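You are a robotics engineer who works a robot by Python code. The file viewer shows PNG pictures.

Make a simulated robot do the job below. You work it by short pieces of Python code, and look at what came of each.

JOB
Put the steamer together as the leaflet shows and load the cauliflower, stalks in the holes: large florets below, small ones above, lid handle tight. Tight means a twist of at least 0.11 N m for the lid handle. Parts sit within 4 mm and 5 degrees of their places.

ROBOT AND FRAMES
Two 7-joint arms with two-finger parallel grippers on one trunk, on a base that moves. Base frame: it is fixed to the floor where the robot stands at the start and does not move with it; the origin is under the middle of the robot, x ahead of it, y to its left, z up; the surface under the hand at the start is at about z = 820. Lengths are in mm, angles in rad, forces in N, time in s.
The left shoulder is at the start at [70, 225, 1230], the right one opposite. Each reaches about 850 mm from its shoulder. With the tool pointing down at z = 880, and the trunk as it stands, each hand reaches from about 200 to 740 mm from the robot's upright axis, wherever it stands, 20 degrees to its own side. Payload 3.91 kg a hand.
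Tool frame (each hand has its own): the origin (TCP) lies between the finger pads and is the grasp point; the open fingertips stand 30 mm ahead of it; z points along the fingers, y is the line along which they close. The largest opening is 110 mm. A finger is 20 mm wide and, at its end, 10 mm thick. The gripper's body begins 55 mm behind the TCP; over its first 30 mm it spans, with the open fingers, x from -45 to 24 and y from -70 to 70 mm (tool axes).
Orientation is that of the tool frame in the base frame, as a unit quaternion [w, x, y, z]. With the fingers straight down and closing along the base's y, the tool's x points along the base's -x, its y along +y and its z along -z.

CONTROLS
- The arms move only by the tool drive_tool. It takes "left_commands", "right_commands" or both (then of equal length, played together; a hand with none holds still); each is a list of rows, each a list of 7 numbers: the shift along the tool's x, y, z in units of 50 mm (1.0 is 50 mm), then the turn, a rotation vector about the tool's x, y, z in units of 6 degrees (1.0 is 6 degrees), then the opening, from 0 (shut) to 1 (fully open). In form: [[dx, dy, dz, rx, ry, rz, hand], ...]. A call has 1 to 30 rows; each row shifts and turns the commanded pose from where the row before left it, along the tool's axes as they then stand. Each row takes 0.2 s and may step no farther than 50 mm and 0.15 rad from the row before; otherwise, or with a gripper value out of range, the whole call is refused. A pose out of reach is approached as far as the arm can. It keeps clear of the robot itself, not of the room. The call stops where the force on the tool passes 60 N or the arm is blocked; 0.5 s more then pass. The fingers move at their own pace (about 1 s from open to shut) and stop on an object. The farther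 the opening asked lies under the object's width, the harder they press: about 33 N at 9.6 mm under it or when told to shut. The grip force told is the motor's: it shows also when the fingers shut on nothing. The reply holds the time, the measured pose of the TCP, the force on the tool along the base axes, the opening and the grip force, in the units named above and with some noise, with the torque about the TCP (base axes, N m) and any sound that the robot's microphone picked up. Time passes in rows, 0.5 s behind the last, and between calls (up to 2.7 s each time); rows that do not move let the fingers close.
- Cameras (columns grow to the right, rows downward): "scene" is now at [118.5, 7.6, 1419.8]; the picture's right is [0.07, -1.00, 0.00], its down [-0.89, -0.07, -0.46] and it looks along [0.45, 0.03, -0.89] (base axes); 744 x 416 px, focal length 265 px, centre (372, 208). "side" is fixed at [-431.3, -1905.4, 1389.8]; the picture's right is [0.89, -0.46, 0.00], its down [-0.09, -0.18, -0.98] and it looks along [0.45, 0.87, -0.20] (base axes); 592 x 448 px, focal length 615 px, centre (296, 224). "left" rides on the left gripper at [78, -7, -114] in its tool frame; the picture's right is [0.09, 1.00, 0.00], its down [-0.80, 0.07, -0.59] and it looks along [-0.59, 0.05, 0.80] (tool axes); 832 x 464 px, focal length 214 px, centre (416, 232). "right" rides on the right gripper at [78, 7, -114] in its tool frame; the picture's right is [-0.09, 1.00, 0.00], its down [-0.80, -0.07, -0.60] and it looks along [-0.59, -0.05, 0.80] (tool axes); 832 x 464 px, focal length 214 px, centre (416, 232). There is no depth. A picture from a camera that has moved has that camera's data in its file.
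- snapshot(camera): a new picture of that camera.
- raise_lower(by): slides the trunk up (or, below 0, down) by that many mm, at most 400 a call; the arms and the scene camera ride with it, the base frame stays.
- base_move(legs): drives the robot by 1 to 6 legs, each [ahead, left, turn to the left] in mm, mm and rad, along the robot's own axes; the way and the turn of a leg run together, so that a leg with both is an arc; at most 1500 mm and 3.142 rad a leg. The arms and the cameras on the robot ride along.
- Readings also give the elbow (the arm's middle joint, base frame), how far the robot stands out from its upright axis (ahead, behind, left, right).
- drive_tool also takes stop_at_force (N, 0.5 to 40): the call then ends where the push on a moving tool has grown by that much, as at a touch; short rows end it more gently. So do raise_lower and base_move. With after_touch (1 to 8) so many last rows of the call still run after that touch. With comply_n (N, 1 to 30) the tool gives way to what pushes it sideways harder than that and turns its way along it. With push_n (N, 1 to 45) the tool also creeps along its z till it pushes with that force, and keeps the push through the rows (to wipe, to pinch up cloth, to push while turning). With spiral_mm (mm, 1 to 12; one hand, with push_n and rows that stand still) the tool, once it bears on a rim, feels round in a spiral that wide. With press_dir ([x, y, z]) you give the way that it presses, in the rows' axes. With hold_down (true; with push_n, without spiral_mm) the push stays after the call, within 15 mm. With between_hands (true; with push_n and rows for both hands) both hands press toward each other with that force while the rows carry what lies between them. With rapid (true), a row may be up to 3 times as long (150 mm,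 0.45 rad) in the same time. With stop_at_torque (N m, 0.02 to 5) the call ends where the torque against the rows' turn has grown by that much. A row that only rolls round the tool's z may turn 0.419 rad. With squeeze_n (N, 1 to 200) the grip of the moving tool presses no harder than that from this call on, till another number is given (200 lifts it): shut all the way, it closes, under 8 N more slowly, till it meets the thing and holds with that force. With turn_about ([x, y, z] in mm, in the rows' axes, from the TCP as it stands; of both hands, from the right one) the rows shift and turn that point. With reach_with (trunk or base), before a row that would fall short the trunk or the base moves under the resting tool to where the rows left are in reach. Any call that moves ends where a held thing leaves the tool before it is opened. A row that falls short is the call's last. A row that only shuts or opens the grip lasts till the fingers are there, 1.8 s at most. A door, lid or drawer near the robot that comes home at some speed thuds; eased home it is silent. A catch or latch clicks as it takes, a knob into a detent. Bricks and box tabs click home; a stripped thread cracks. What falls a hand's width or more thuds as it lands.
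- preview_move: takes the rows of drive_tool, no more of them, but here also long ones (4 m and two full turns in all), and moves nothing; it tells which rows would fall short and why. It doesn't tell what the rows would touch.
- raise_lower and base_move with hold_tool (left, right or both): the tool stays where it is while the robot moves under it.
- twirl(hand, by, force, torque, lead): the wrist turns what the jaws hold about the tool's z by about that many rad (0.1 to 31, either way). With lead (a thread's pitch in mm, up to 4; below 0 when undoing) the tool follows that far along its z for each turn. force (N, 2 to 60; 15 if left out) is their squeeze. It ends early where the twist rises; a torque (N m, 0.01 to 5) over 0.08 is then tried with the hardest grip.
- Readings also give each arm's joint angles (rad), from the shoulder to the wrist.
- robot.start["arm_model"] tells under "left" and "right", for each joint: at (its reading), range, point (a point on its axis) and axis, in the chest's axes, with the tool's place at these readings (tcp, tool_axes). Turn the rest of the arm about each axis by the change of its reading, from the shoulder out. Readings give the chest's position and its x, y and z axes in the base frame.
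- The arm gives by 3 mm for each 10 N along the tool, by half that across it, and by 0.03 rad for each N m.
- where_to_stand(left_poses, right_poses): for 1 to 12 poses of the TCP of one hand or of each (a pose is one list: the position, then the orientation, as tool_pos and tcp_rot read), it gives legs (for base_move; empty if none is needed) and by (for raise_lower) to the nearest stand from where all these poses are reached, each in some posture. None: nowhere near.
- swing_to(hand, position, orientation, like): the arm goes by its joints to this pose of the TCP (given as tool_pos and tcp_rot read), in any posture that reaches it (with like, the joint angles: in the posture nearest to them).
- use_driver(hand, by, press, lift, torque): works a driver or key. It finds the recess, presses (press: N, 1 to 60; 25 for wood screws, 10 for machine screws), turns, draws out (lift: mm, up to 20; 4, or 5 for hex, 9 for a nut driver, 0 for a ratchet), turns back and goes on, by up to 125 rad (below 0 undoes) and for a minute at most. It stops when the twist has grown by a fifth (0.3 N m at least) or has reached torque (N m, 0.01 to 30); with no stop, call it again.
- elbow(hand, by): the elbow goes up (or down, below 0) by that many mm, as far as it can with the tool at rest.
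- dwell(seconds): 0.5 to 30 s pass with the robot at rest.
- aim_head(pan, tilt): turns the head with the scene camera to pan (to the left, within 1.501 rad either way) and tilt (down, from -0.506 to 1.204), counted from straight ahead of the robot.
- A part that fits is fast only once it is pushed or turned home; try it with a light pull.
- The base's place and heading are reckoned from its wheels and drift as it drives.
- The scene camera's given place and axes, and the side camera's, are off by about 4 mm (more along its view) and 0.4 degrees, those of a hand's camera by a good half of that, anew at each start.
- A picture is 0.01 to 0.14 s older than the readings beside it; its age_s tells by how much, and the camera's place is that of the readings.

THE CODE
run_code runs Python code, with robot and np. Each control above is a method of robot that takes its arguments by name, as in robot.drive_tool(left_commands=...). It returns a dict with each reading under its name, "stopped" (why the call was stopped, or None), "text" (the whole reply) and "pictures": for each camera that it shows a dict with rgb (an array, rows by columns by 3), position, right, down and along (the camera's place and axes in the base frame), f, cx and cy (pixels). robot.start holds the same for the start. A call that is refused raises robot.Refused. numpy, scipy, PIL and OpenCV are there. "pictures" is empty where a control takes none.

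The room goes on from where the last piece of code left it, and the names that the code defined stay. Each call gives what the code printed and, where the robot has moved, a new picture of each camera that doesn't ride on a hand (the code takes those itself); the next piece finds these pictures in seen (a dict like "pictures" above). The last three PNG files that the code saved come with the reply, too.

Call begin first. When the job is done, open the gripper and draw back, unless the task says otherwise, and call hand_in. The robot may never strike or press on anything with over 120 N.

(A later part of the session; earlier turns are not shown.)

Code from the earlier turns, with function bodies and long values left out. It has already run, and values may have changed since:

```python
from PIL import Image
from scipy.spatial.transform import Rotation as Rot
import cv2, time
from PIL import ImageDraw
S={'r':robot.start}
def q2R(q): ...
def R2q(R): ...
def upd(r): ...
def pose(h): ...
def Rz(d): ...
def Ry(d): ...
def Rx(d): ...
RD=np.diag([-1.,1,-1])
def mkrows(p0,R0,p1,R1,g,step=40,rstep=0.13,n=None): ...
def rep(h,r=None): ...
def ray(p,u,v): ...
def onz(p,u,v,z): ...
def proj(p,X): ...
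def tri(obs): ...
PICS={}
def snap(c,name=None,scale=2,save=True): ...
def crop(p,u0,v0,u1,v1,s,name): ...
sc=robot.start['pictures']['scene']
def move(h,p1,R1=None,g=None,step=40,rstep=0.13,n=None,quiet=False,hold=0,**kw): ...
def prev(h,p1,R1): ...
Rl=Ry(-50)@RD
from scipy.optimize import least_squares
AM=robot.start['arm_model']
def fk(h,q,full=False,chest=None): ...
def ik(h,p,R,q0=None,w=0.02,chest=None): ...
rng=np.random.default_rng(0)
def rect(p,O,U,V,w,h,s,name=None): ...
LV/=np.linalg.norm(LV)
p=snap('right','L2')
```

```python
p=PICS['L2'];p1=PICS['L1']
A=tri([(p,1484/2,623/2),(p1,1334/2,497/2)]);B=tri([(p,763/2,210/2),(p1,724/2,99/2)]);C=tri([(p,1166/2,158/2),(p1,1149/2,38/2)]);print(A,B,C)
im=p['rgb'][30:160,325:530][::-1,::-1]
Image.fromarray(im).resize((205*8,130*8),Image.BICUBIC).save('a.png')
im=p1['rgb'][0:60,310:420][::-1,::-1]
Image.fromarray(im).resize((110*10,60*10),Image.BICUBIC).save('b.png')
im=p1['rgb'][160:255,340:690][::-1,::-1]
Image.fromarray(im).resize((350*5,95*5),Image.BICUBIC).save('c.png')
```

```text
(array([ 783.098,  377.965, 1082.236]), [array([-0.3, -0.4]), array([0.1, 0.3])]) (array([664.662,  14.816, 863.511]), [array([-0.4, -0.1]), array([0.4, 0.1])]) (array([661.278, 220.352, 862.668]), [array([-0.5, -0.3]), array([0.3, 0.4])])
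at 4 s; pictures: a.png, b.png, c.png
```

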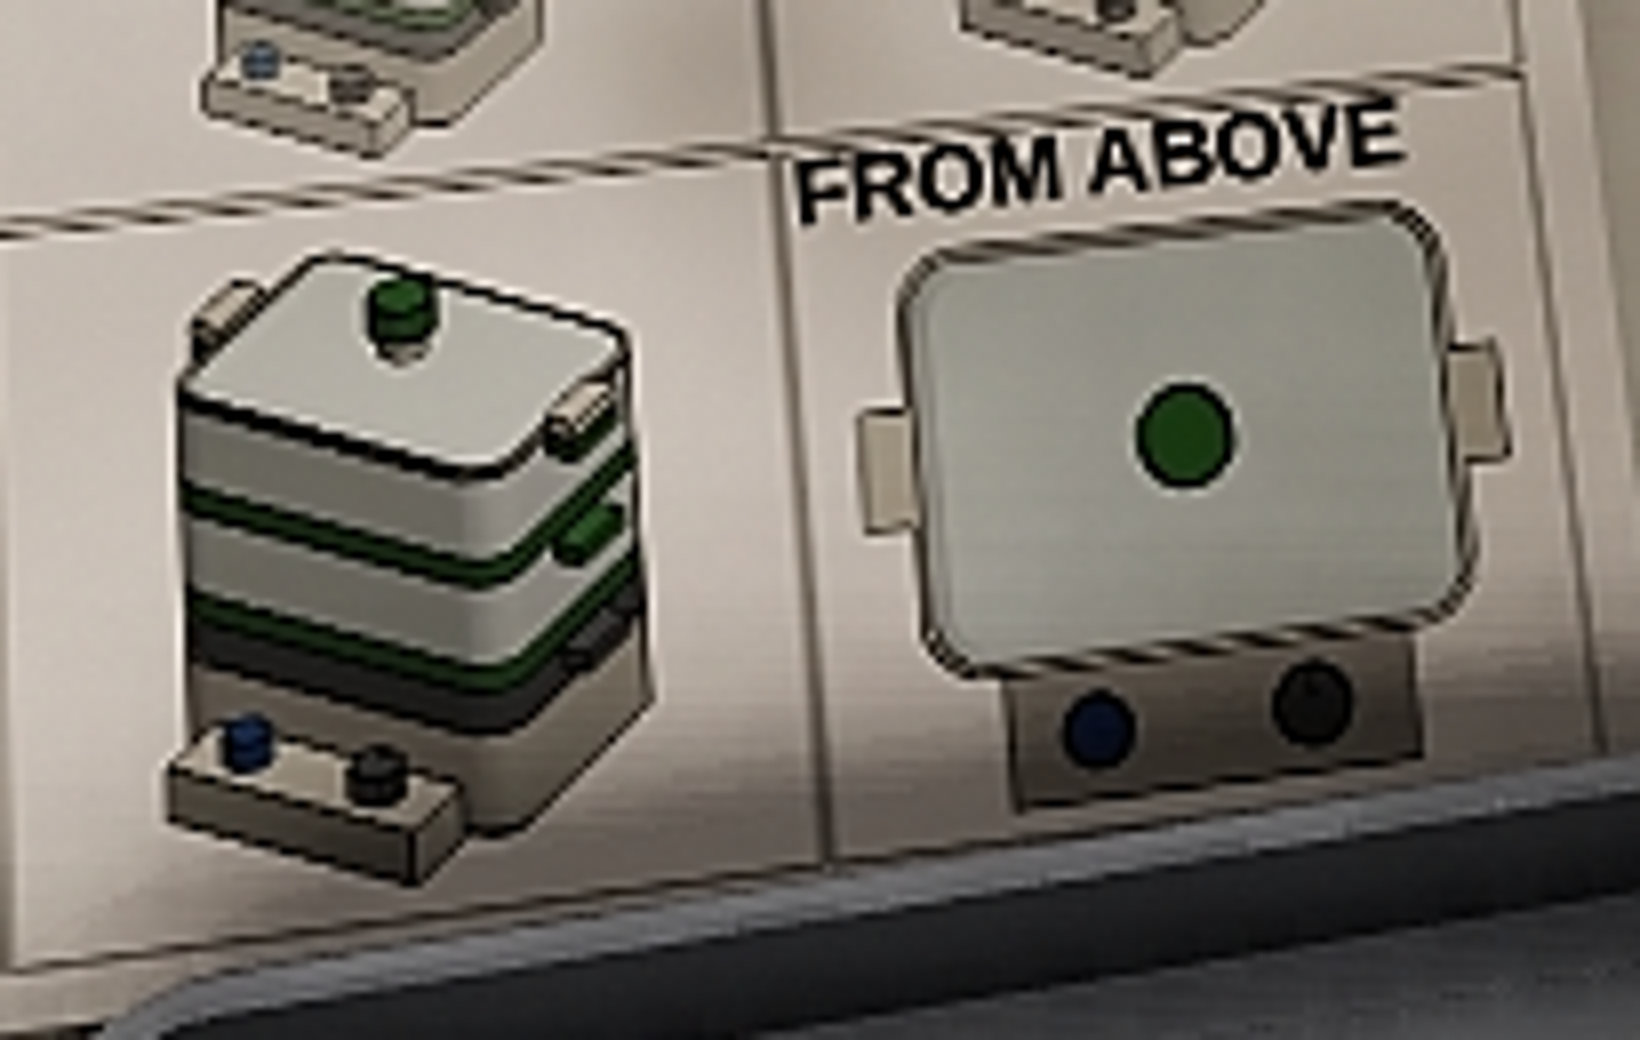

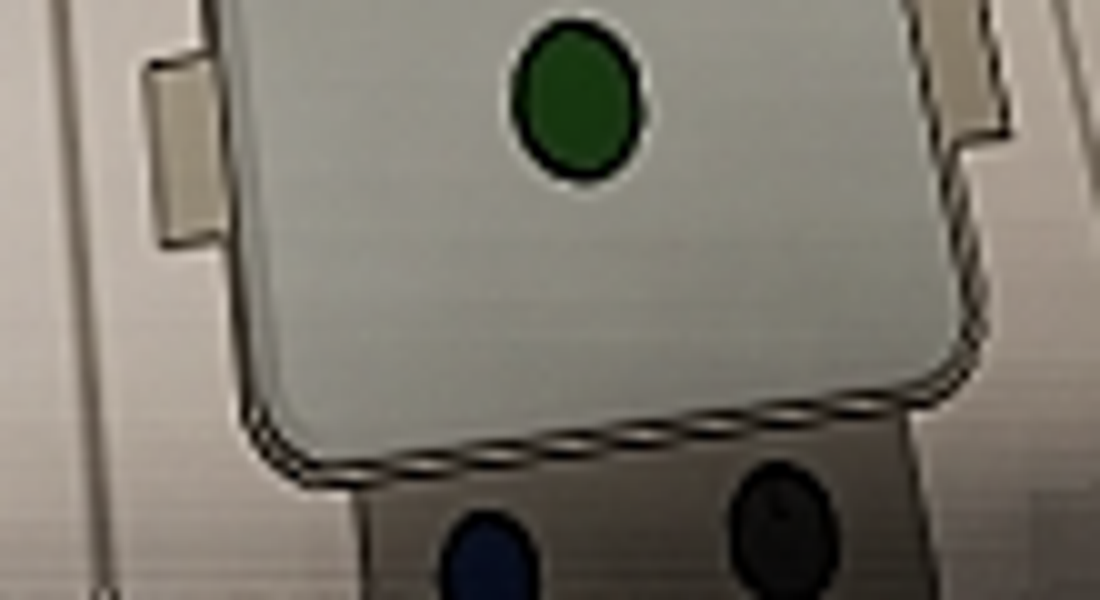

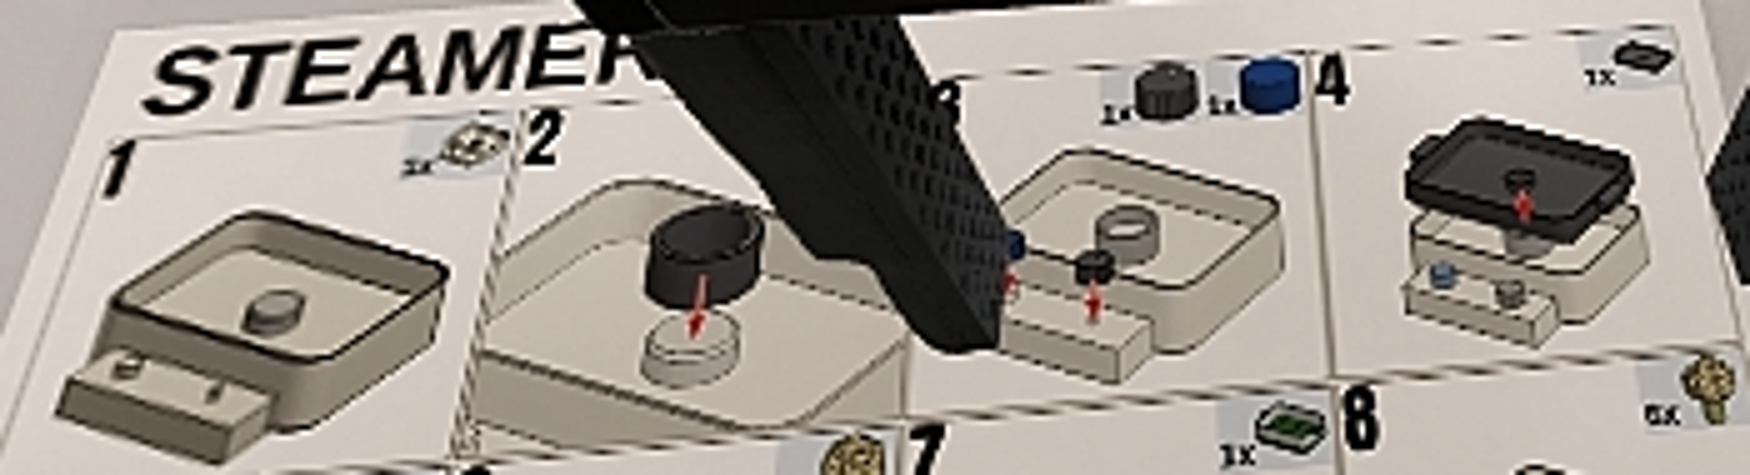

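```python
move('right',[480,0,1080],Rz(-20)@RD)
def DN(yaw=0): # camera on far side at yaw=0
    return Rz(yaw)@np.diag([1.,-1,-1])
move('right',[450,0,1060],DN(80))
move('right',[420,30,1020],DN(0))
print(S['r']['right_joint angles'],S['r']['chest position'])
p=snap('right','A1')
```

```text
right t 5.0 p [ 482.2   -2.2 1078.1] zax [ 0.011 -0.004 -1.   ] yax [0.339 0.941 0.   ] F [0.4, -0.1, -0.5] T [-0.03, -0.01, 0.01] gap 110.1 gf 0.1 stop: None
    right joints allow a turn about the tool's z of: [5.934, -0.524]
right t 7.6 p [ 448.2    1.4 1061.1] zax [-0.004 -0.001 -1.   ] yax [ 0.985 -0.175 -0.004] F [0.0, -0.2, 0.0] T [0.04, 0.0, 0.02] gap 110.1 gf 0.0 stop: None
    right joints allow a turn about the tool's z of: [4.538, -1.92]
right t 10.3 p [ 419.8   29.5 1020.5] zax [ 0.     0.008 -1.   ] yax [-0.002 -1.    -0.008] F [-0.3, -0.3, 0.3] T [-0.04, -0.01, -0.02] gap 110.1 gf 0.0 stop: None
    right joints allow a turn about the tool's z of: [2.967, -3.491]
[2.021, 0.143, -1.873, 1.747, -1.253, 0.396, 0.031] [3.2, 2.7, 1229.2]
at 10 s; pictures: scene, side, A1.png
```

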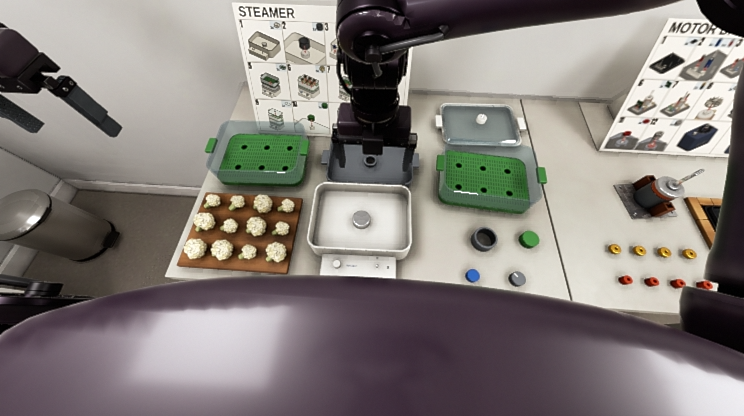

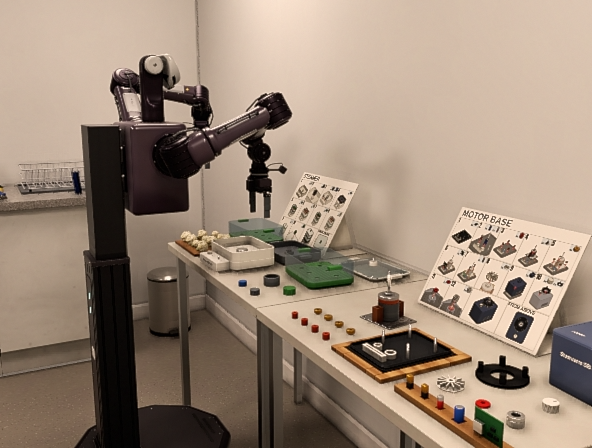

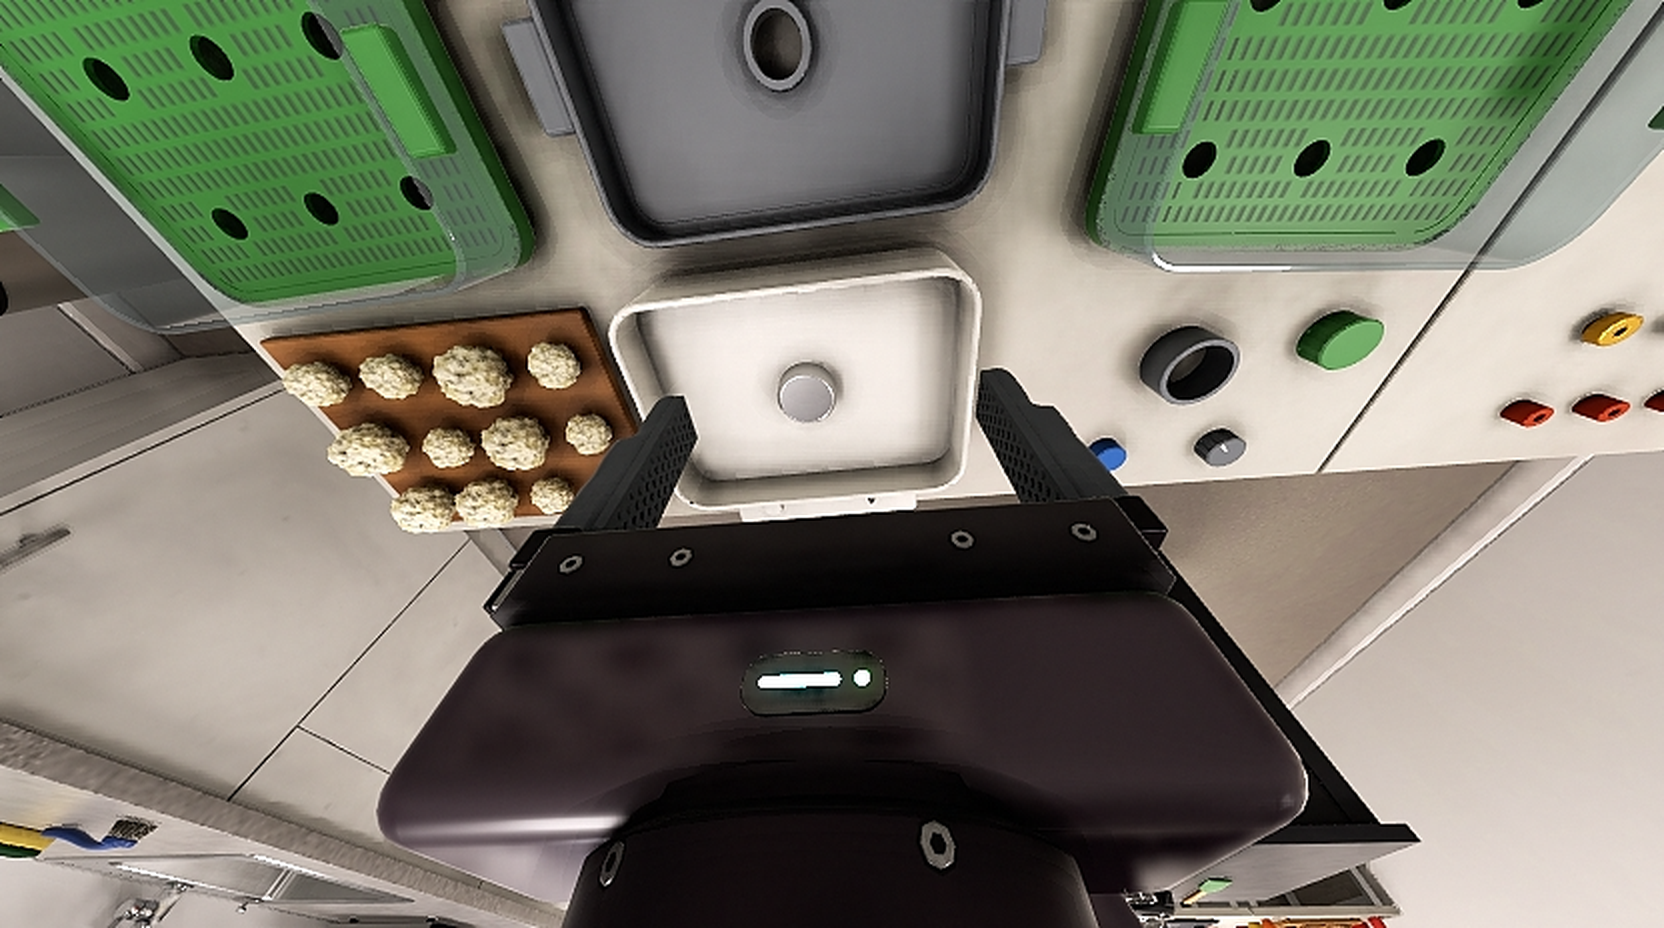

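```python
def snap(c,name=None,scale=2,save=True):
    r=robot.snapshot(camera=c); upd(r); p=dict(r['pictures'][c]); p['cam']=c
    if c in('left','right'): p['tool']=pose(c)
    if name:
        PICS[name]=p
        if save: Image.fromarray(p['rgb']).resize((int(p['rgb'].shape[1]*scale),int(p['rgb'].shape[0]*scale)),Image.LANCZOS).save(name+'.png')
    return p
print(robot.snapshot(camera='right').keys())
for i in range(4):
    p=snap('right','A1',save=False);print(p['position'],p['tool'][0],p['tool'][1].T@(p['position']-p['tool'][0]),p['tool'][1].T@p['along'])
move('right',[310,30,980],DN(0),hold=1);snap('right','A2')
move('right',[330,-230,960],DN(0),hold=1);snap('right','A3')
move('right',[480,-230,1000],DN(0),hold=1);snap('right','A4')
```

```text
dict_keys(['stopped', 'text', 'taken', 'pictures'])
[ 498.2   21.2 1133.8] [ 419.8   29.5 1020.5] [  78.416    7.237 -113.362] [-0.593 -0.049  0.804]
[ 498.2   21.2 1133.8] [ 419.8   29.5 1020.5] [  78.416    7.237 -113.362] [-0.593 -0.049  0.804]
[ 498.2   21.2 1133.8] [ 419.8   29.5 1020.5] [  78.416    7.237 -113.362] [-0.593 -0.049  0.804]
[ 498.2   21.2 1133.8] [ 419.8   29.5 1020.5] [  78.416    7.237 -113.362] [-0.593 -0.049  0.804]
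right t 11.5 p [311.5  26.9 981.5] zax [-0.004 -0.004 -1.   ] yax [ 0.    -1.     0.004] F [0.3, -0.5, 0.1] T [0.0, 0.0, 0.0] gap 110.1 gf 0.0 stop: None
    right joints allow a turn about the tool's z of: [2.618, -3.665]
right t 13.5 p [ 328.4 -227.2  959.4] zax [ 0.004  0.002 -1.   ] yax [ 0.    -1.    -0.002] F [0.1, 0.4, -0.1] T [0.01, 0.01, 0.0] gap 110.1 gf 0.1 stop: None
    right joints allow a turn about the tool's z of: [3.316, -2.618]
right t 14.9 p [ 478.3 -227.8 1003.5] zax [-0.002 -0.    -1.   ] yax [ 0.002 -1.    -0.   ] F [0.1, 0.1, 0.0] T [0.0, 0.0, 0.01] gap 110.1 gf 0.1 stop: None
    right joints allow a turn about the tool's z of: [3.491, -2.443]
at 15 s; pictures: scene, side, A2.png, A3.png, A4.png
```

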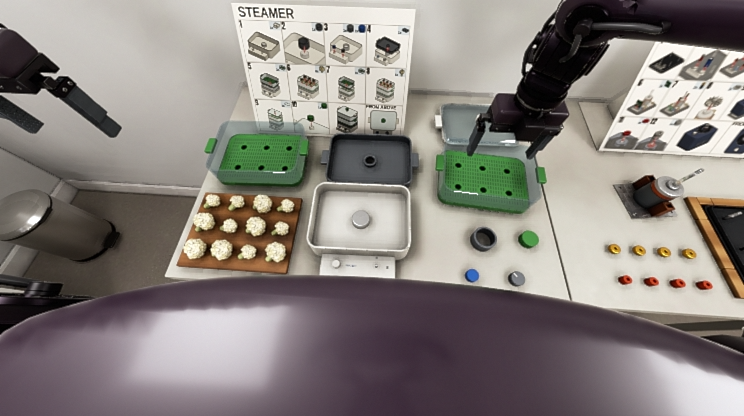

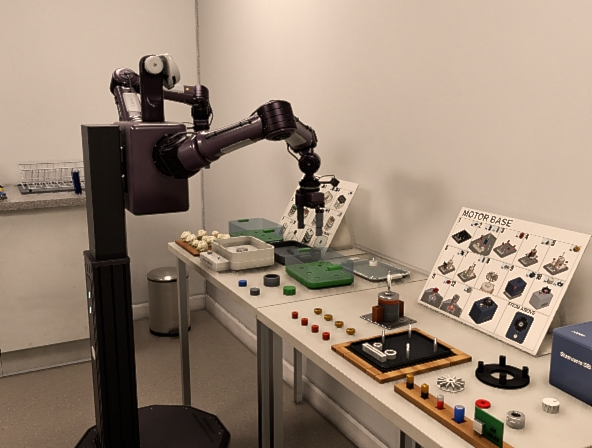

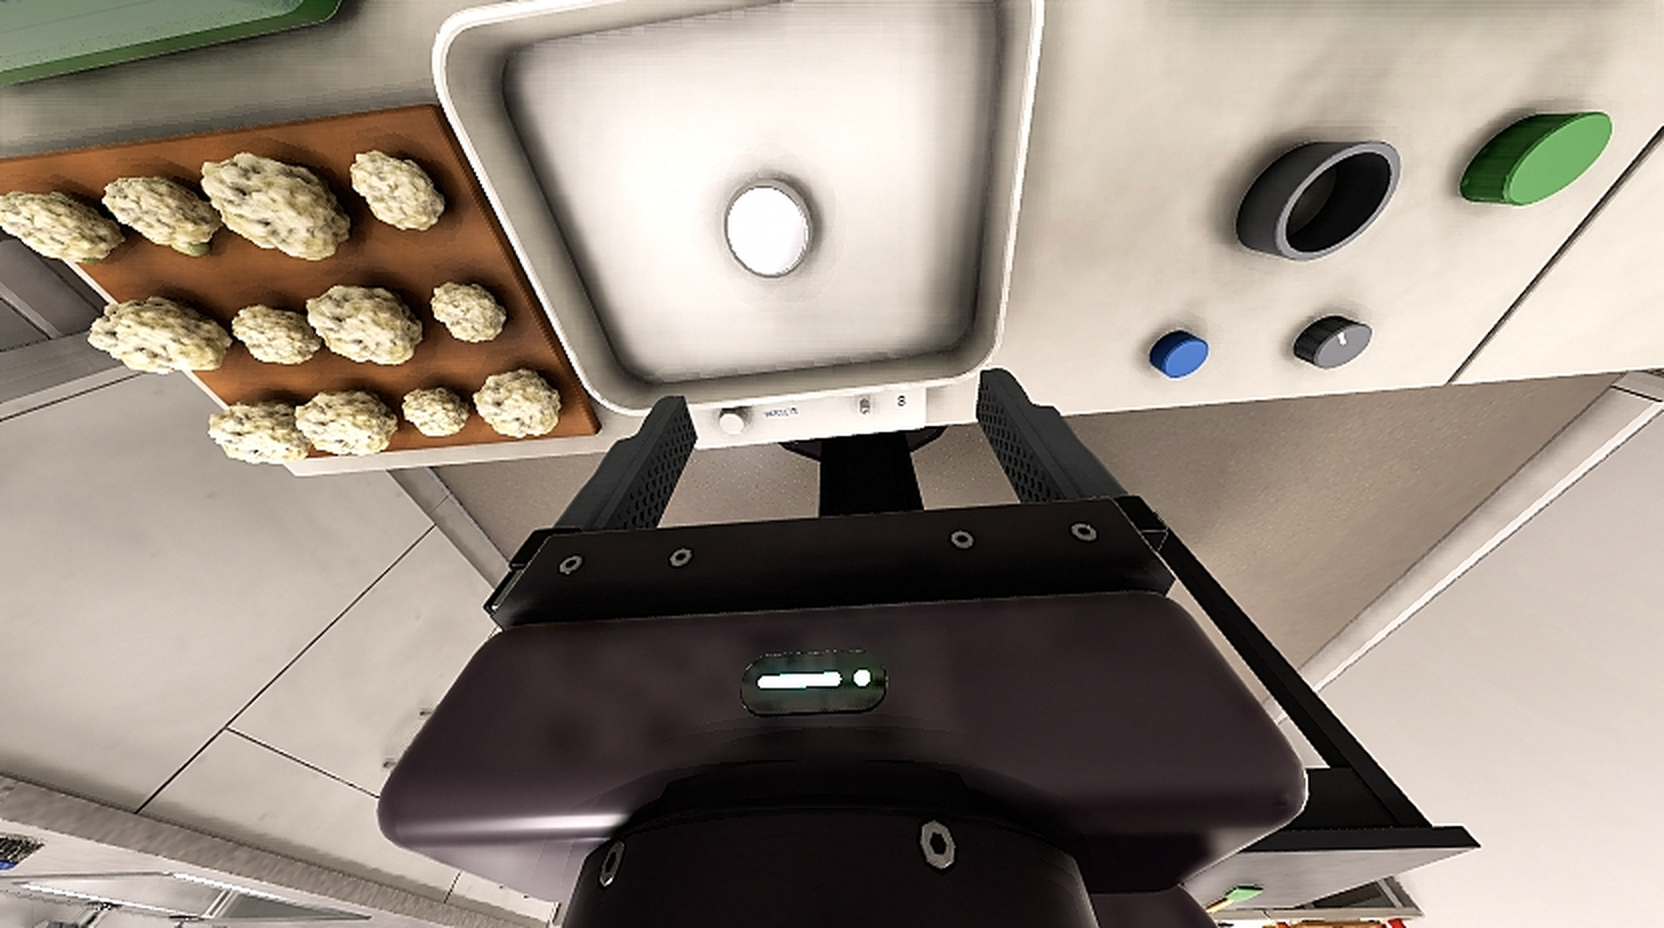

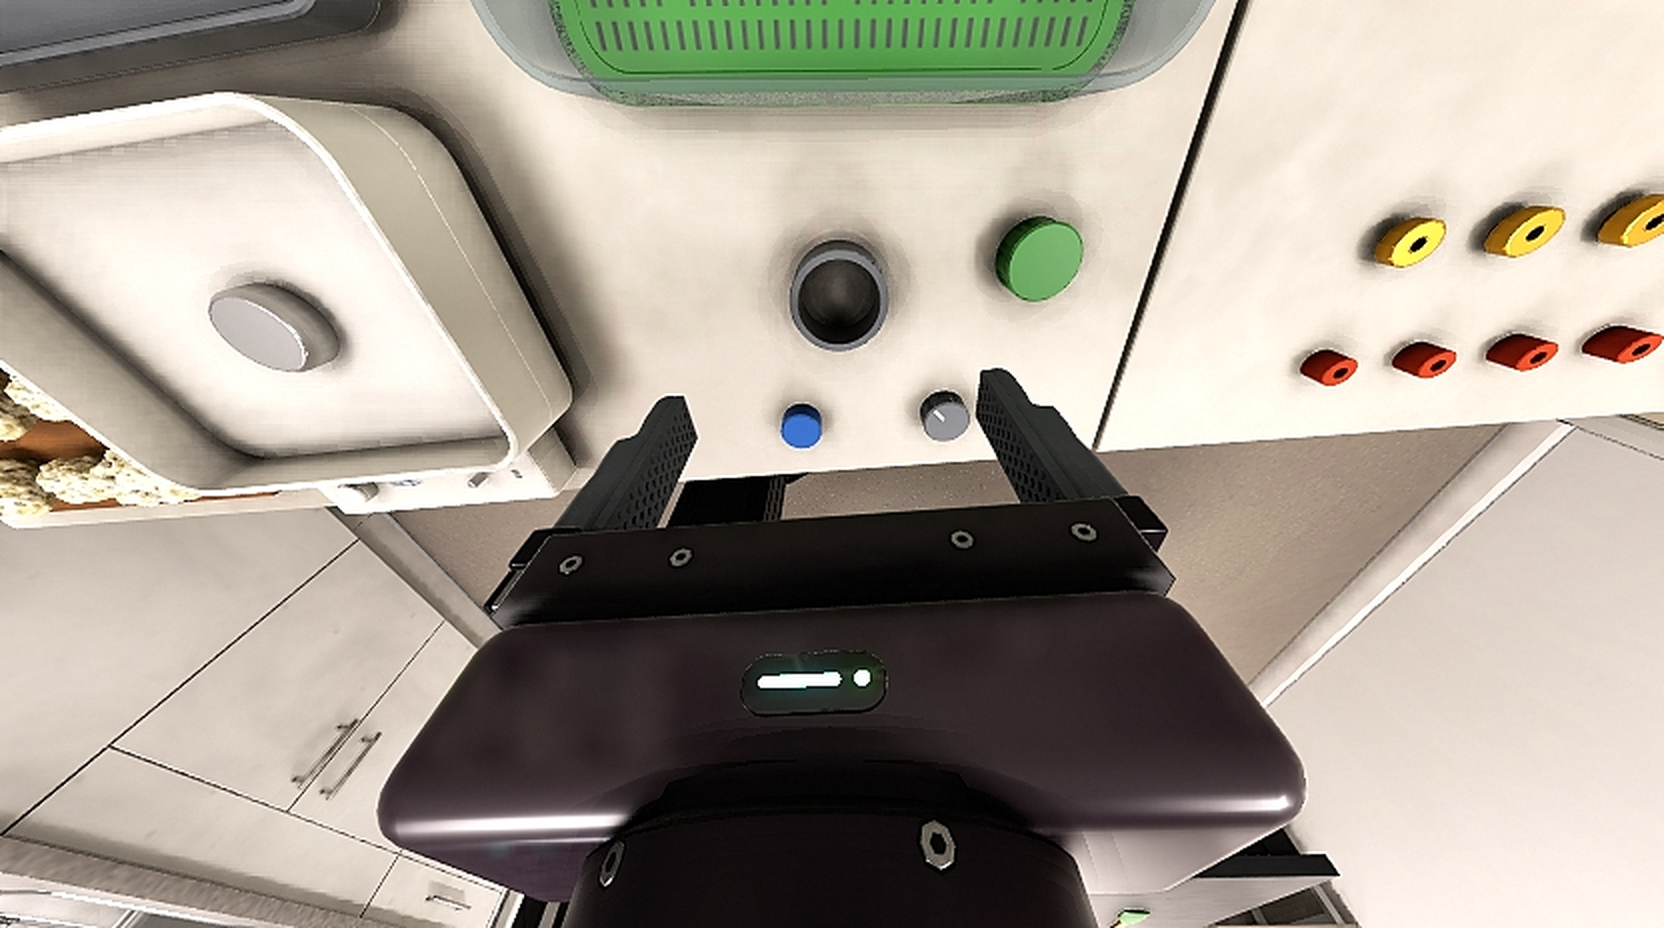

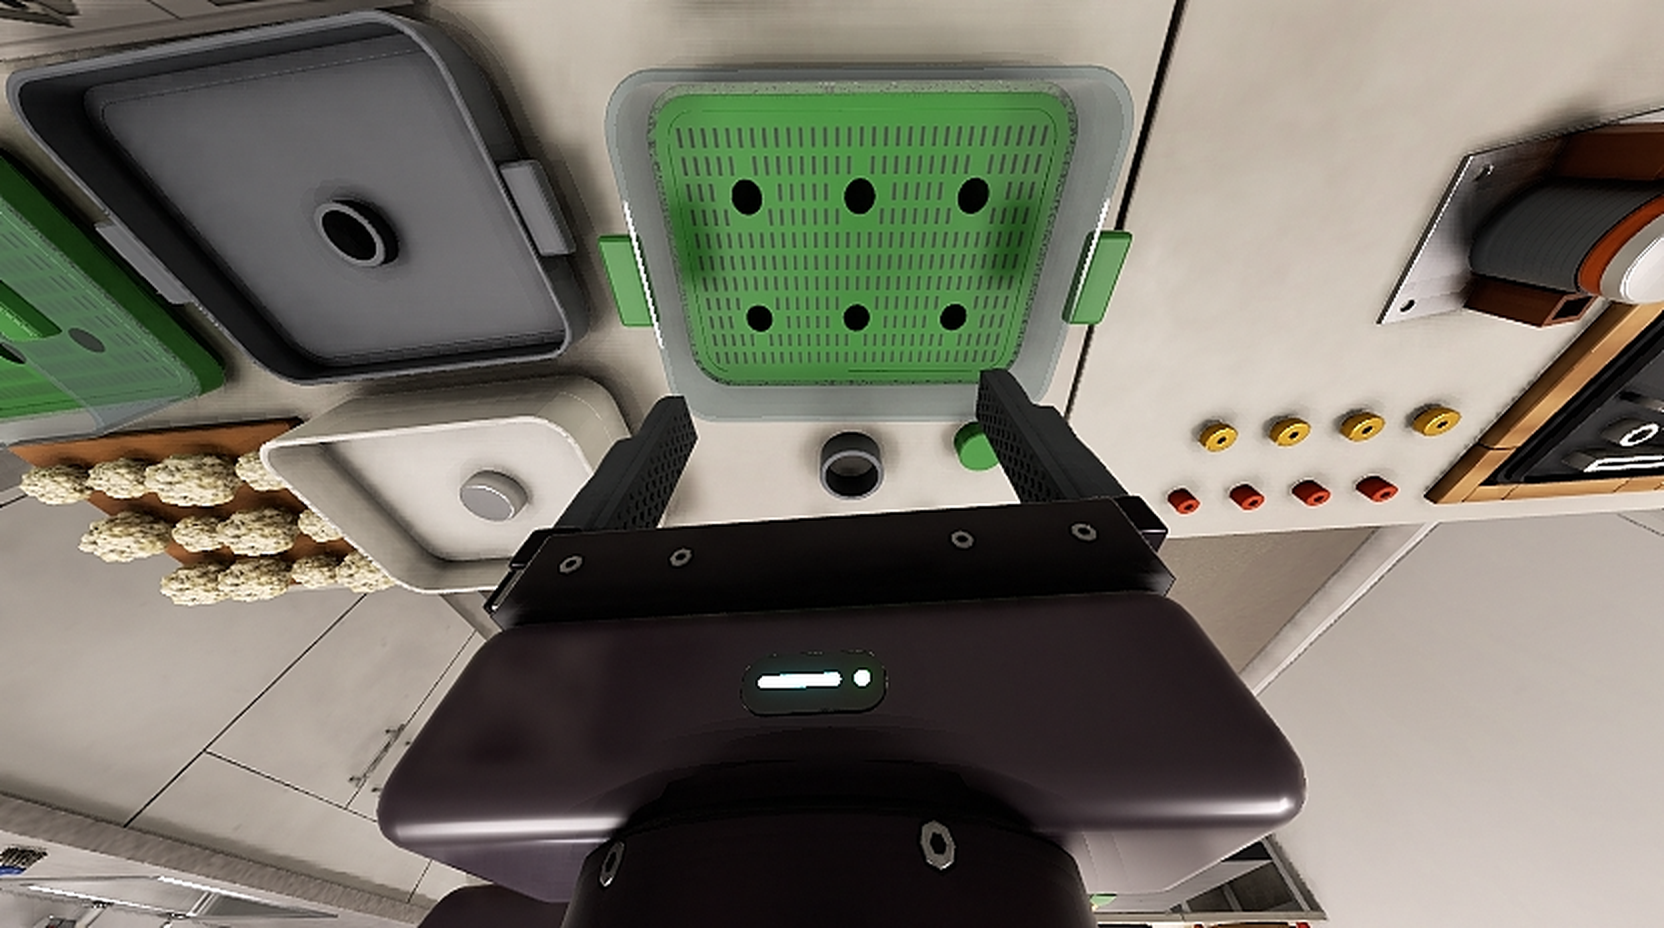

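```python
for i in range(4):
    upd(robot.drive_tool(right_commands=[[0,0,0,0,0,0,1]]));p=snap('right');print(p['tool'][0],S['r']['right_tcp_rot'],p['position'],p['tool'][1].T@(p['position']-p['tool'][0]),p['tool'][1].T@p['along'],S['r']['chest position'],S['r']['robot x, y, heading'])
for i in range(3):
    upd(robot.dwell(seconds=0.5));print(pose('right')[0],S['r']['right_tcp_rot'])
CAL=[]
for k,(pp,yaw) in enumerate([([480,-230,1000],0),([510,-300,980],80),([540,-250,1000],150),([520,-200,1060],60),([500,-200,980],-70),([540,-230,1040],-120),([430,-300,1060],-30)]):
    move('right',pp,DN(yaw),hold=2,quiet=True);snap('right','C%d'%k,save=False);CAL.append('C%d'%k);print(pp,pose('right')[0],S['r']['stopped'])
Image.fromarray(np.vstack([np.hstack([PICS[CAL[2*i]]['rgb'],PICS[CAL[min(2*i+1,6)]]['rgb']])[:300] for i in range(4)])).save('a.png')
```

```text
[ 479.1 -227.8 1002.8] [0.0, 1.0, 0.001, -0.001] [ 557.6 -235.2 1116.4] [  78.258    7.557 -113.757] [-0.592 -0.052  0.804] [4.5, 1.4, 1229.8] [1.2, 3.0, -0.006]
[ 479.3 -227.7 1002.7] [0.0, 1.0, 0.001, -0.001] [ 557.8 -235.2 1116.3] [  78.257    7.657 -113.757] [-0.592 -0.052  0.804] [4.6, 1.5, 1229.8] [1.2, 3.0, -0.006]
[ 479.2 -227.7 1002.7] [0.0, 1.0, 0.001, -0.001] [ 557.7 -235.2 1116.3] [  78.257    7.657 -113.757] [-0.592 -0.052  0.804] [4.6, 1.5, 1229.8] [1.2, 3.0, -0.006]
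[ 479.2 -227.7 1002.7] [0.0, 1.0, 0.001, -0.001] [ 557.7 -235.1 1116.3] [  78.258    7.557 -113.757] [-0.592 -0.052  0.804] [4.6, 1.5, 1229.8] [1.2, 3.0, -0.006]
[ 479.2 -227.7 1002.7] [0.0, 1.0, 0.001, -0.001]
[ 479.2 -227.7 1002.7] [0.0, 1.0, 0.001, -0.001]
[ 479.2 -227.7 1002.7] [0.0, 1.0, 0.001, -0.001]
[480, -230, 1000] [ 480.2 -231.1  999.1] None
[510, -300, 980] [ 510.7 -302.8  981.1] None
[540, -250, 1000] [ 536.9 -257.3  994.4] None
[520, -200, 1060] [ 519.2 -198.6 1061.5] None
[500, -200, 980] [ 498.1 -201.2  981. ] None
[540, -230, 1040] [ 539.9 -229.8 1039.7] None
[430, -300, 1060] [ 432.2 -301.6 1059.8] None
at 36 s; pictures: scene, side, a.png
```

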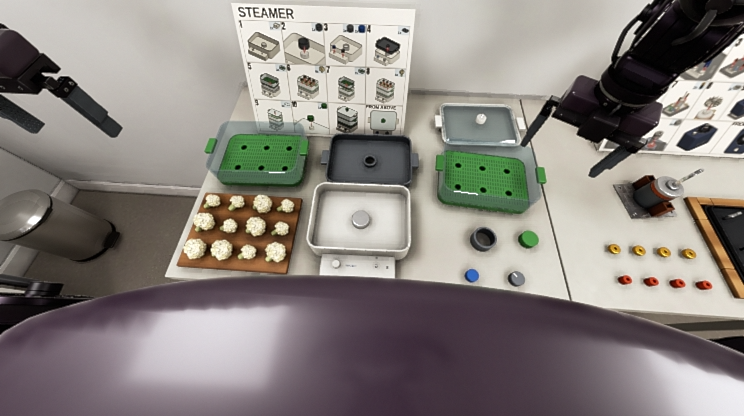

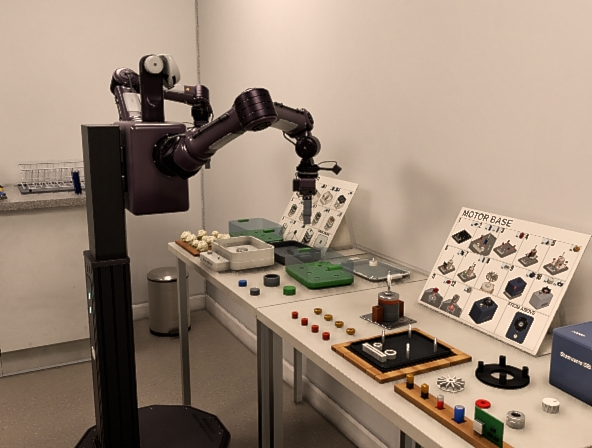

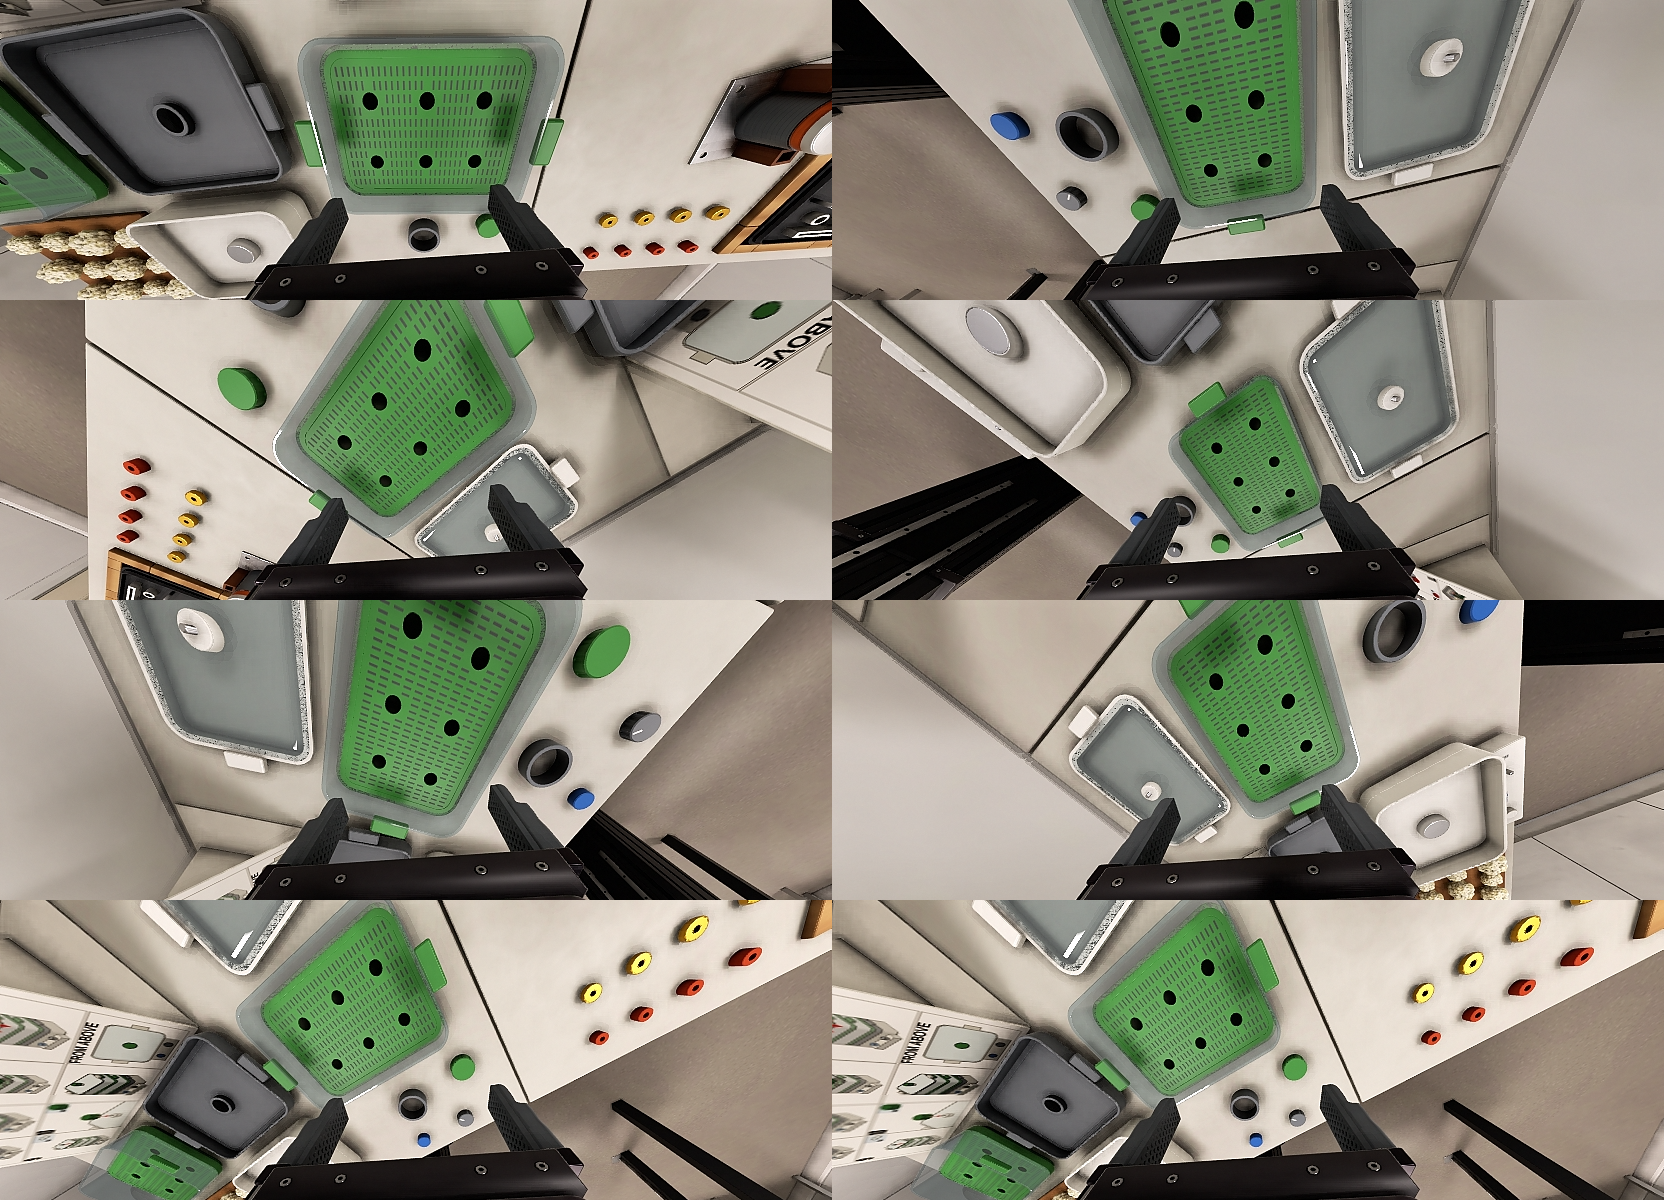

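```python
from scipy import ndimage as ndi
def blob(p,uv,rad=14,thr=None):
    g=p['rgb'][...,1].astype(float);u,v=int(uv[0]),int(uv[1])
    u0,v0=max(u-rad-6,0),max(v-rad-6,0);sub=g[v0:v+rad+7,u0:u+rad+7]
    if sub.size==0: return None
    bg=np.percentile(sub,60);lo=np.percentile(sub,1)
    t=lo+0.35*(bg-lo)
    m=ndi.binary_opening(sub<t,iterations=1);lab,n=ndi.label(m)
    if n==0: return None
    best=None
    for i in range(1,n+1):
        mm=lab==i
        if mm.sum()<12: continue
        c=np.array(ndi.center_of_mass(mm))[::-1]+[u0+.5,v0+.5];d=np.linalg.norm(c-uv)
        if best is None or d<best[0]: best=(d,mm)
    if best is None or best[0]>rad: return None
    md=ndi.binary_dilation(best[1],iterations=1)
    w=np.clip((lo+0.7*(bg-lo)-sub)/(0.5*(bg-lo)),0,1)*md
    return np.array(ndi.center_of_mass(w))[::-1]+[u0+.5,v0+.5],w.sum()
p=PICS['C0'];p1=PICS['C4']
print(tri([(p,370,101),(p1,379,161)]),tri([(p,475,161),(p1,480,58)]))
z0=tri([(p,370,101),(p1,379,161)])[0][2]
H0=np.array([onz(p,u,v,z0) for u,v in [(370,101),(427,101),(484,100),(377,161),(426,161),(475,161)]]);print(H0)
OBS=[]
for n in CAL+['A4']:
    for j in range(6):
        b=blob(PICS[n],proj(PICS[n],H0[j]))
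        if b: OBS.append((n,j,b[0]))
print(len(OBS))
def corr(p,x):
    M=np.array([p['right'],p['down'],p['along']]).T
    q=dict(p);q['position']=np.array(p['position'])+M@x[:3];M2=M@Rot.from_rotvec(x[3:6]).as_matrix()
    q['right'],q['down'],q['along']=M2.T
    return q
def res(x):
    X=x[6:].reshape(-1,3);cs={n:corr(PICS[n],x[:6]) for n in set(o[0] for o in OBS)}
    return np.r_[np.concatenate([proj(cs[n],X[j])-uv for n,j,uv in OBS]),x[:3]/2.5*0.3,x[3:6]/0.005*0.3]
s=least_squares(res,np.r_[np.zeros(6),H0.ravel()],x_scale=np.r_[1,1,1,.005,.005,.005,np.ones(18)])
print(s.x[:3],np.degrees(s.x[3:6]));print(s.x[6:].reshape(-1,3));r=s.fun[:-6].reshape(-1,2);print(r.std())
for n in CAL+['A4']: print(n,np.array([r[i] for i,o in enumerate(OBS) if o[0]==n]).mean(0),np.array([r[i] for i,o in enumerate(OBS) if o[0]==n]).std(0))
cov=np.linalg.inv(s.jac.T@s.jac)*0.3**2;print(np.sqrt(np.diag(cov))[:9])
```

```text
(array([ 539.524, -186.339,  843.281]), [array([ 0.1, -0.2]), array([0.1, 0.2])]) (array([ 467.721, -301.625,  853.362]), [array([ 0.1, -0.1]), array([0. , 0.2])])
[[ 539.315 -186.137  843.281]
 [ 533.926 -247.44   843.281]
 [ 529.474 -308.607  843.281]
 [ 474.809 -180.967  843.281]
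 [ 469.424 -242.486  843.281]
 [ 464.042 -303.963  843.281]]
48
[ 0.666 -1.259 -4.225] [-0.303 -0.168 -0.072]
[[ 541.006 -186.486  842.538]
 [ 535.959 -248.521  842.649]
 [ 530.923 -310.315  843.491]
 [ 474.936 -181.183  842.528]
 [ 469.943 -243.225  842.57 ]
 [ 465.133 -305.058  843.496]]
0.34121126846757716
C0 [ 0.703 -0.375] [0.056 0.068]
C1 [-0.353  0.258] [0.119 0.144]
C2 [ 0.547 -0.098] [0.059 0.067]
C3 [-0.293  0.158] [0.079 0.04 ]
C4 [-0.018 -0.15 ] [0.197 0.14 ]
C5 [0.032 0.135] [0.1  0.08]
C6 [-0.035 -0.039] [0.092 0.128]
A4 [-0.619  0.126] [0.075 0.095]
[0.424 1.506 1.998 0.001 0.001 0.002 0.142 0.176 2.595]
at 36 s; pictures: none, as the robot has not moved
```

```python
def calib(OBS,H0):
    names=sorted(set(o[0] for o in OBS));nv=len(names);nh=len(H0)
    def res(x):
        X=x[6:6+3*nh].reshape(-1,3);V=x[6+3*nh:].reshape(-1,6)
        cs={n:corr(PICS[n],x[:6]+V[i]) for i,n in enumerate(names)}
        return np.r_[np.concatenate([proj(cs[n],X[j])-uv for n,j,uv in OBS])/0.12,x[:3]/2,x[3:6]/0.003,(V/[.6,.6,.6,.0015,.0015,.0015]).ravel(),(X[:,2]-X[:,2].mean())/0.1]
    s=least_squares(res,np.r_[np.zeros(6),H0.ravel(),np.zeros(6*nv)],x_scale='jac')
    cov=np.linalg.inv(s.jac.T@s.jac)
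    print(s.x[:3],np.degrees(s.x[3:6]),np.sqrt(np.diag(cov))[:9]);print(s.x[6:6+3*nh].reshape(-1,3));print(s.x[6+3*nh:].reshape(-1,6)*[1,1,1,1000,1000,1000])
    return s.x[:6],s.x[6:6+3*nh].reshape(-1,3)
CX={'left':np.zeros(6),'right':np.zeros(6)}
CX['right'],HR=calib(OBS,H0)
def P(n):
    p=PICS[n] if isinstance(n,str) else n
    return corr(p,CX[p.get('cam','right')]) if p.get('cam','right') in CX else p
def top(n,x0,x1,y0,y1,z,s,name=None,grid=10,ret=False):
    # picture from above: up = +x, left = +y
    im=rect(P(n),[x1,y1,z],[0,-1,0],[-1,0,0],y1-y0,x1-x0,s)
    I=Image.fromarray(im);d=ImageDraw.Draw(I,'RGBA')
    if grid:
        for x in np.arange(np.ceil(x0/grid)*grid,x1,grid):
            d.line([(0,(x1-x)*s),(I.width,(x1-x)*s)],fill=(255,0,0,60));d.text((1,(x1-x)*s-10),'%d'%x,fill=(255,0,0,255))
        for y in np.arange(np.ceil(y0/grid)*grid,y1,grid):
            d.line([((y1-y)*s,0),((y1-y)*s,I.height)],fill=(255,0,0,60));d.text(((y1-y)*s+1,1),'%d'%y,fill=(255,0,0,255))
    if name: I.save(name+'.png')
    return I
def T(*obs):
    X,r=tri([(P(n),u,v) for n,u,v in obs]);print(X,r);return X
print('heater top');T(('A1',806/2,393/2),('A2',767/2,231/2),('A3',258/2,327/2),('A4',491/2,496/2))
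print('ring top');T(('A1',1194/2,372/2),('A2',1337/2,201/2),('A3',839/2,300/2),('A4',852/2,474/2))
print('green top');T(('A1',1346/2,342/2),('A2',1557/2,159/2),('A3',1044/2,262/2))
print('blue top');T(('A2',1184/2,357/2),('A3',801/2,430/2))
print('knob top');T(('A2',1342/2,344/2),('A3',946/2,421/2),('A1',1224/2,450/2))
print('board corner');T(('A1',586/2,309/2),('A2',436/2,104/2),('A4',298/2,420/2))
print('seam');T(('A1',1320/2,472/2),('A2',1447/2,382/2),('A3',1095/2,450/2))
```

```text
[-0.243 -1.42  -1.139] [ 0.02  -0.022  0.01 ] [0.534 1.281 1.643 0.002 0.002 0.002 0.351 0.392 2.429]
[[ 540.941 -186.56   840.122]
 [ 535.987 -248.46   840.111]
 [ 531.021 -310.395  840.153]
 [ 475.04  -181.276  840.12 ]
 [ 470.105 -243.148  840.101]
 [ 465.122 -305.081  840.139]]
[[-0.503 -0.014 -0.027  0.016 -0.512 -0.455]
 [ 0.584 -0.597  0.371  0.626  1.556 -0.932]
 [-0.207 -0.257  0.342  0.215  0.273 -0.654]
 [ 0.476 -0.271  0.225  0.331  1.007  0.282]
 [-0.293  0.247  0.349 -0.672 -0.423 -0.812]
 [ 0.047  0.133 -0.761  0.233 -0.637  0.939]
 [-0.023  0.461 -0.499 -0.379 -0.621  1.046]
 [-0.104  0.171 -0.101 -0.284 -0.738  0.629]]
heater top
[362.419  53.294 862.213] [array([0.1, 0.5]), array([ 0.3, -0.9]), array([ 4. , -0.2]), array([-2.1,  0.6])]
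ring top
[ 345.432 -231.869  841.455] [array([ 2. , -0.4]), array([-2.4,  2.1]), array([ 0.7, -0.4]), array([-1.1, -0.3])]
green top
[ 354.181 -337.76   833.198] [array([1.4, 0.5]), array([-3.1,  1.2]), array([-0. , -1.5])]
blue top
[ 261.253 -199.254  829.945] [array([0. , 0.6]), array([-0.1, -0.5])]
knob top
[ 261.682 -294.571  830.978] [array([-0.8,  0.8]), array([-0.2, -1.2]), array([0.5, 0.4])]
board corner
[422.755 208.133 821.002] [array([-0.2,  0.1]), array([4.3, 2.6]), array([-2.9, -0.7])]
seam
[ 216.953 -409.014  814.816] [array([-0.6, -0.3]), array([0.9, 0.9]), array([-0.1, -0.6])]
at 36 s; pictures: none, as the robot has not moved
```

```python
for n in ['A1','L2']:
    for j in range(6):
        uv=proj(P(n),HR[j])
        if 5<uv[0]<827 and 5<uv[1]<240:
            print(n,j,uv,blob(PICS[n],uv))
EX=[]
for k,(pp,yaw) in enumerate([([500,-450,1020],0),([500,-100,1020],0),([500,50,1030],0),([560,50,1030],0)]):
    move('right',pp,DN(yaw),hold=2,quiet=True);n='D%d'%k;snap('right',n,save=False);EX.append(n);print(pp,pose('right')[0],S['r']['stopped'],S['r']['chest position'])
    for j in range(6):
        uv=proj(P(n),HR[j]);b=blob(PICS[n],uv) if 5<uv[0]<827 and 5<uv[1]<240 else None
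        if b: print('  ',j,uv,b[0]-uv)
Image.fromarray(np.vstack([np.hstack([PICS[EX[2*i]]['rgb'],PICS[EX[2*i+1]]['rgb']])[:300] for i in range(2)])).save('a.png')
```

```text
A1 3 [599.36   81.279] (array([599.775,  79.962]), np.float64(213.91508379888268))
A1 4 [655.355  80.604] (array([656.138,  79.276]), np.float64(216.28157894736842))
A1 5 [711.716  79.973] (array([712.618,  78.847]), np.float64(216.1027777777778))
[500, -450, 1020] [ 499.2 -451.  1022.1] None [2.7, 0.4, 1231.0]
   0 [208.609 136.336] [-0.606  0.178]
   1 [256.648 135.923] [-0.63   0.189]
   2 [304.805 135.525] [-0.649  0.226]
   3 [234.712 184.527] [-0.446  0.015]
   4 [276.786 184.199] [-0.563 -0.012]
   5 [318.978 183.914] [-0.594  0.076]
[500, -100, 1020] [ 500.5  -98.5 1016.6] None [4.3, 0.6, 1230.7]
   0 [488.228 104.514] [-0.008  1.045]
   1 [541.595 103.876] [-0.057  1.185]
   2 [595.214 103.248] [0.001 1.261]
   3 [478.812 161.041] [-0.052  0.913]
   4 [524.801 160.565] [-0.103  0.991]
   5 [570.995 160.132] [-0.138  0.961]
[500, 50, 1030] [ 498.9   49.9 1030.5] None [4.2, 1.9, 1230.5]
   0 [610.902  92.269] [ 1.335 -0.979]
   1 [663.45   91.635] [ 1.312 -0.828]
   2 [716.268  91.01 ] [ 1.71  -0.875]
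   3 [585.307 149.581] [ 0.943 -0.586]
   4 [630.751 149.11 ] [ 0.904 -0.54 ]
   5 [676.407 148.681] [ 1.141 -0.527]
[560, 50, 1030] [ 561.4   50.5 1030.8] None [4.4, 2.1, 1230.5]
   0 [589.973 146.917] [ 1.101 -0.88 ]
   1 [635.863 146.48 ] [ 0.74  -0.876]
   2 [681.947 146.058] [ 0.832 -0.75 ]
   3 [569.659 191.406] [ 0.624 -0.676]
   4 [610.034 191.066] [ 0.517 -0.678]
   5 [650.57  190.765] [ 0.625 -0.667]
at 44 s; pictures: scene, side, a.png
```

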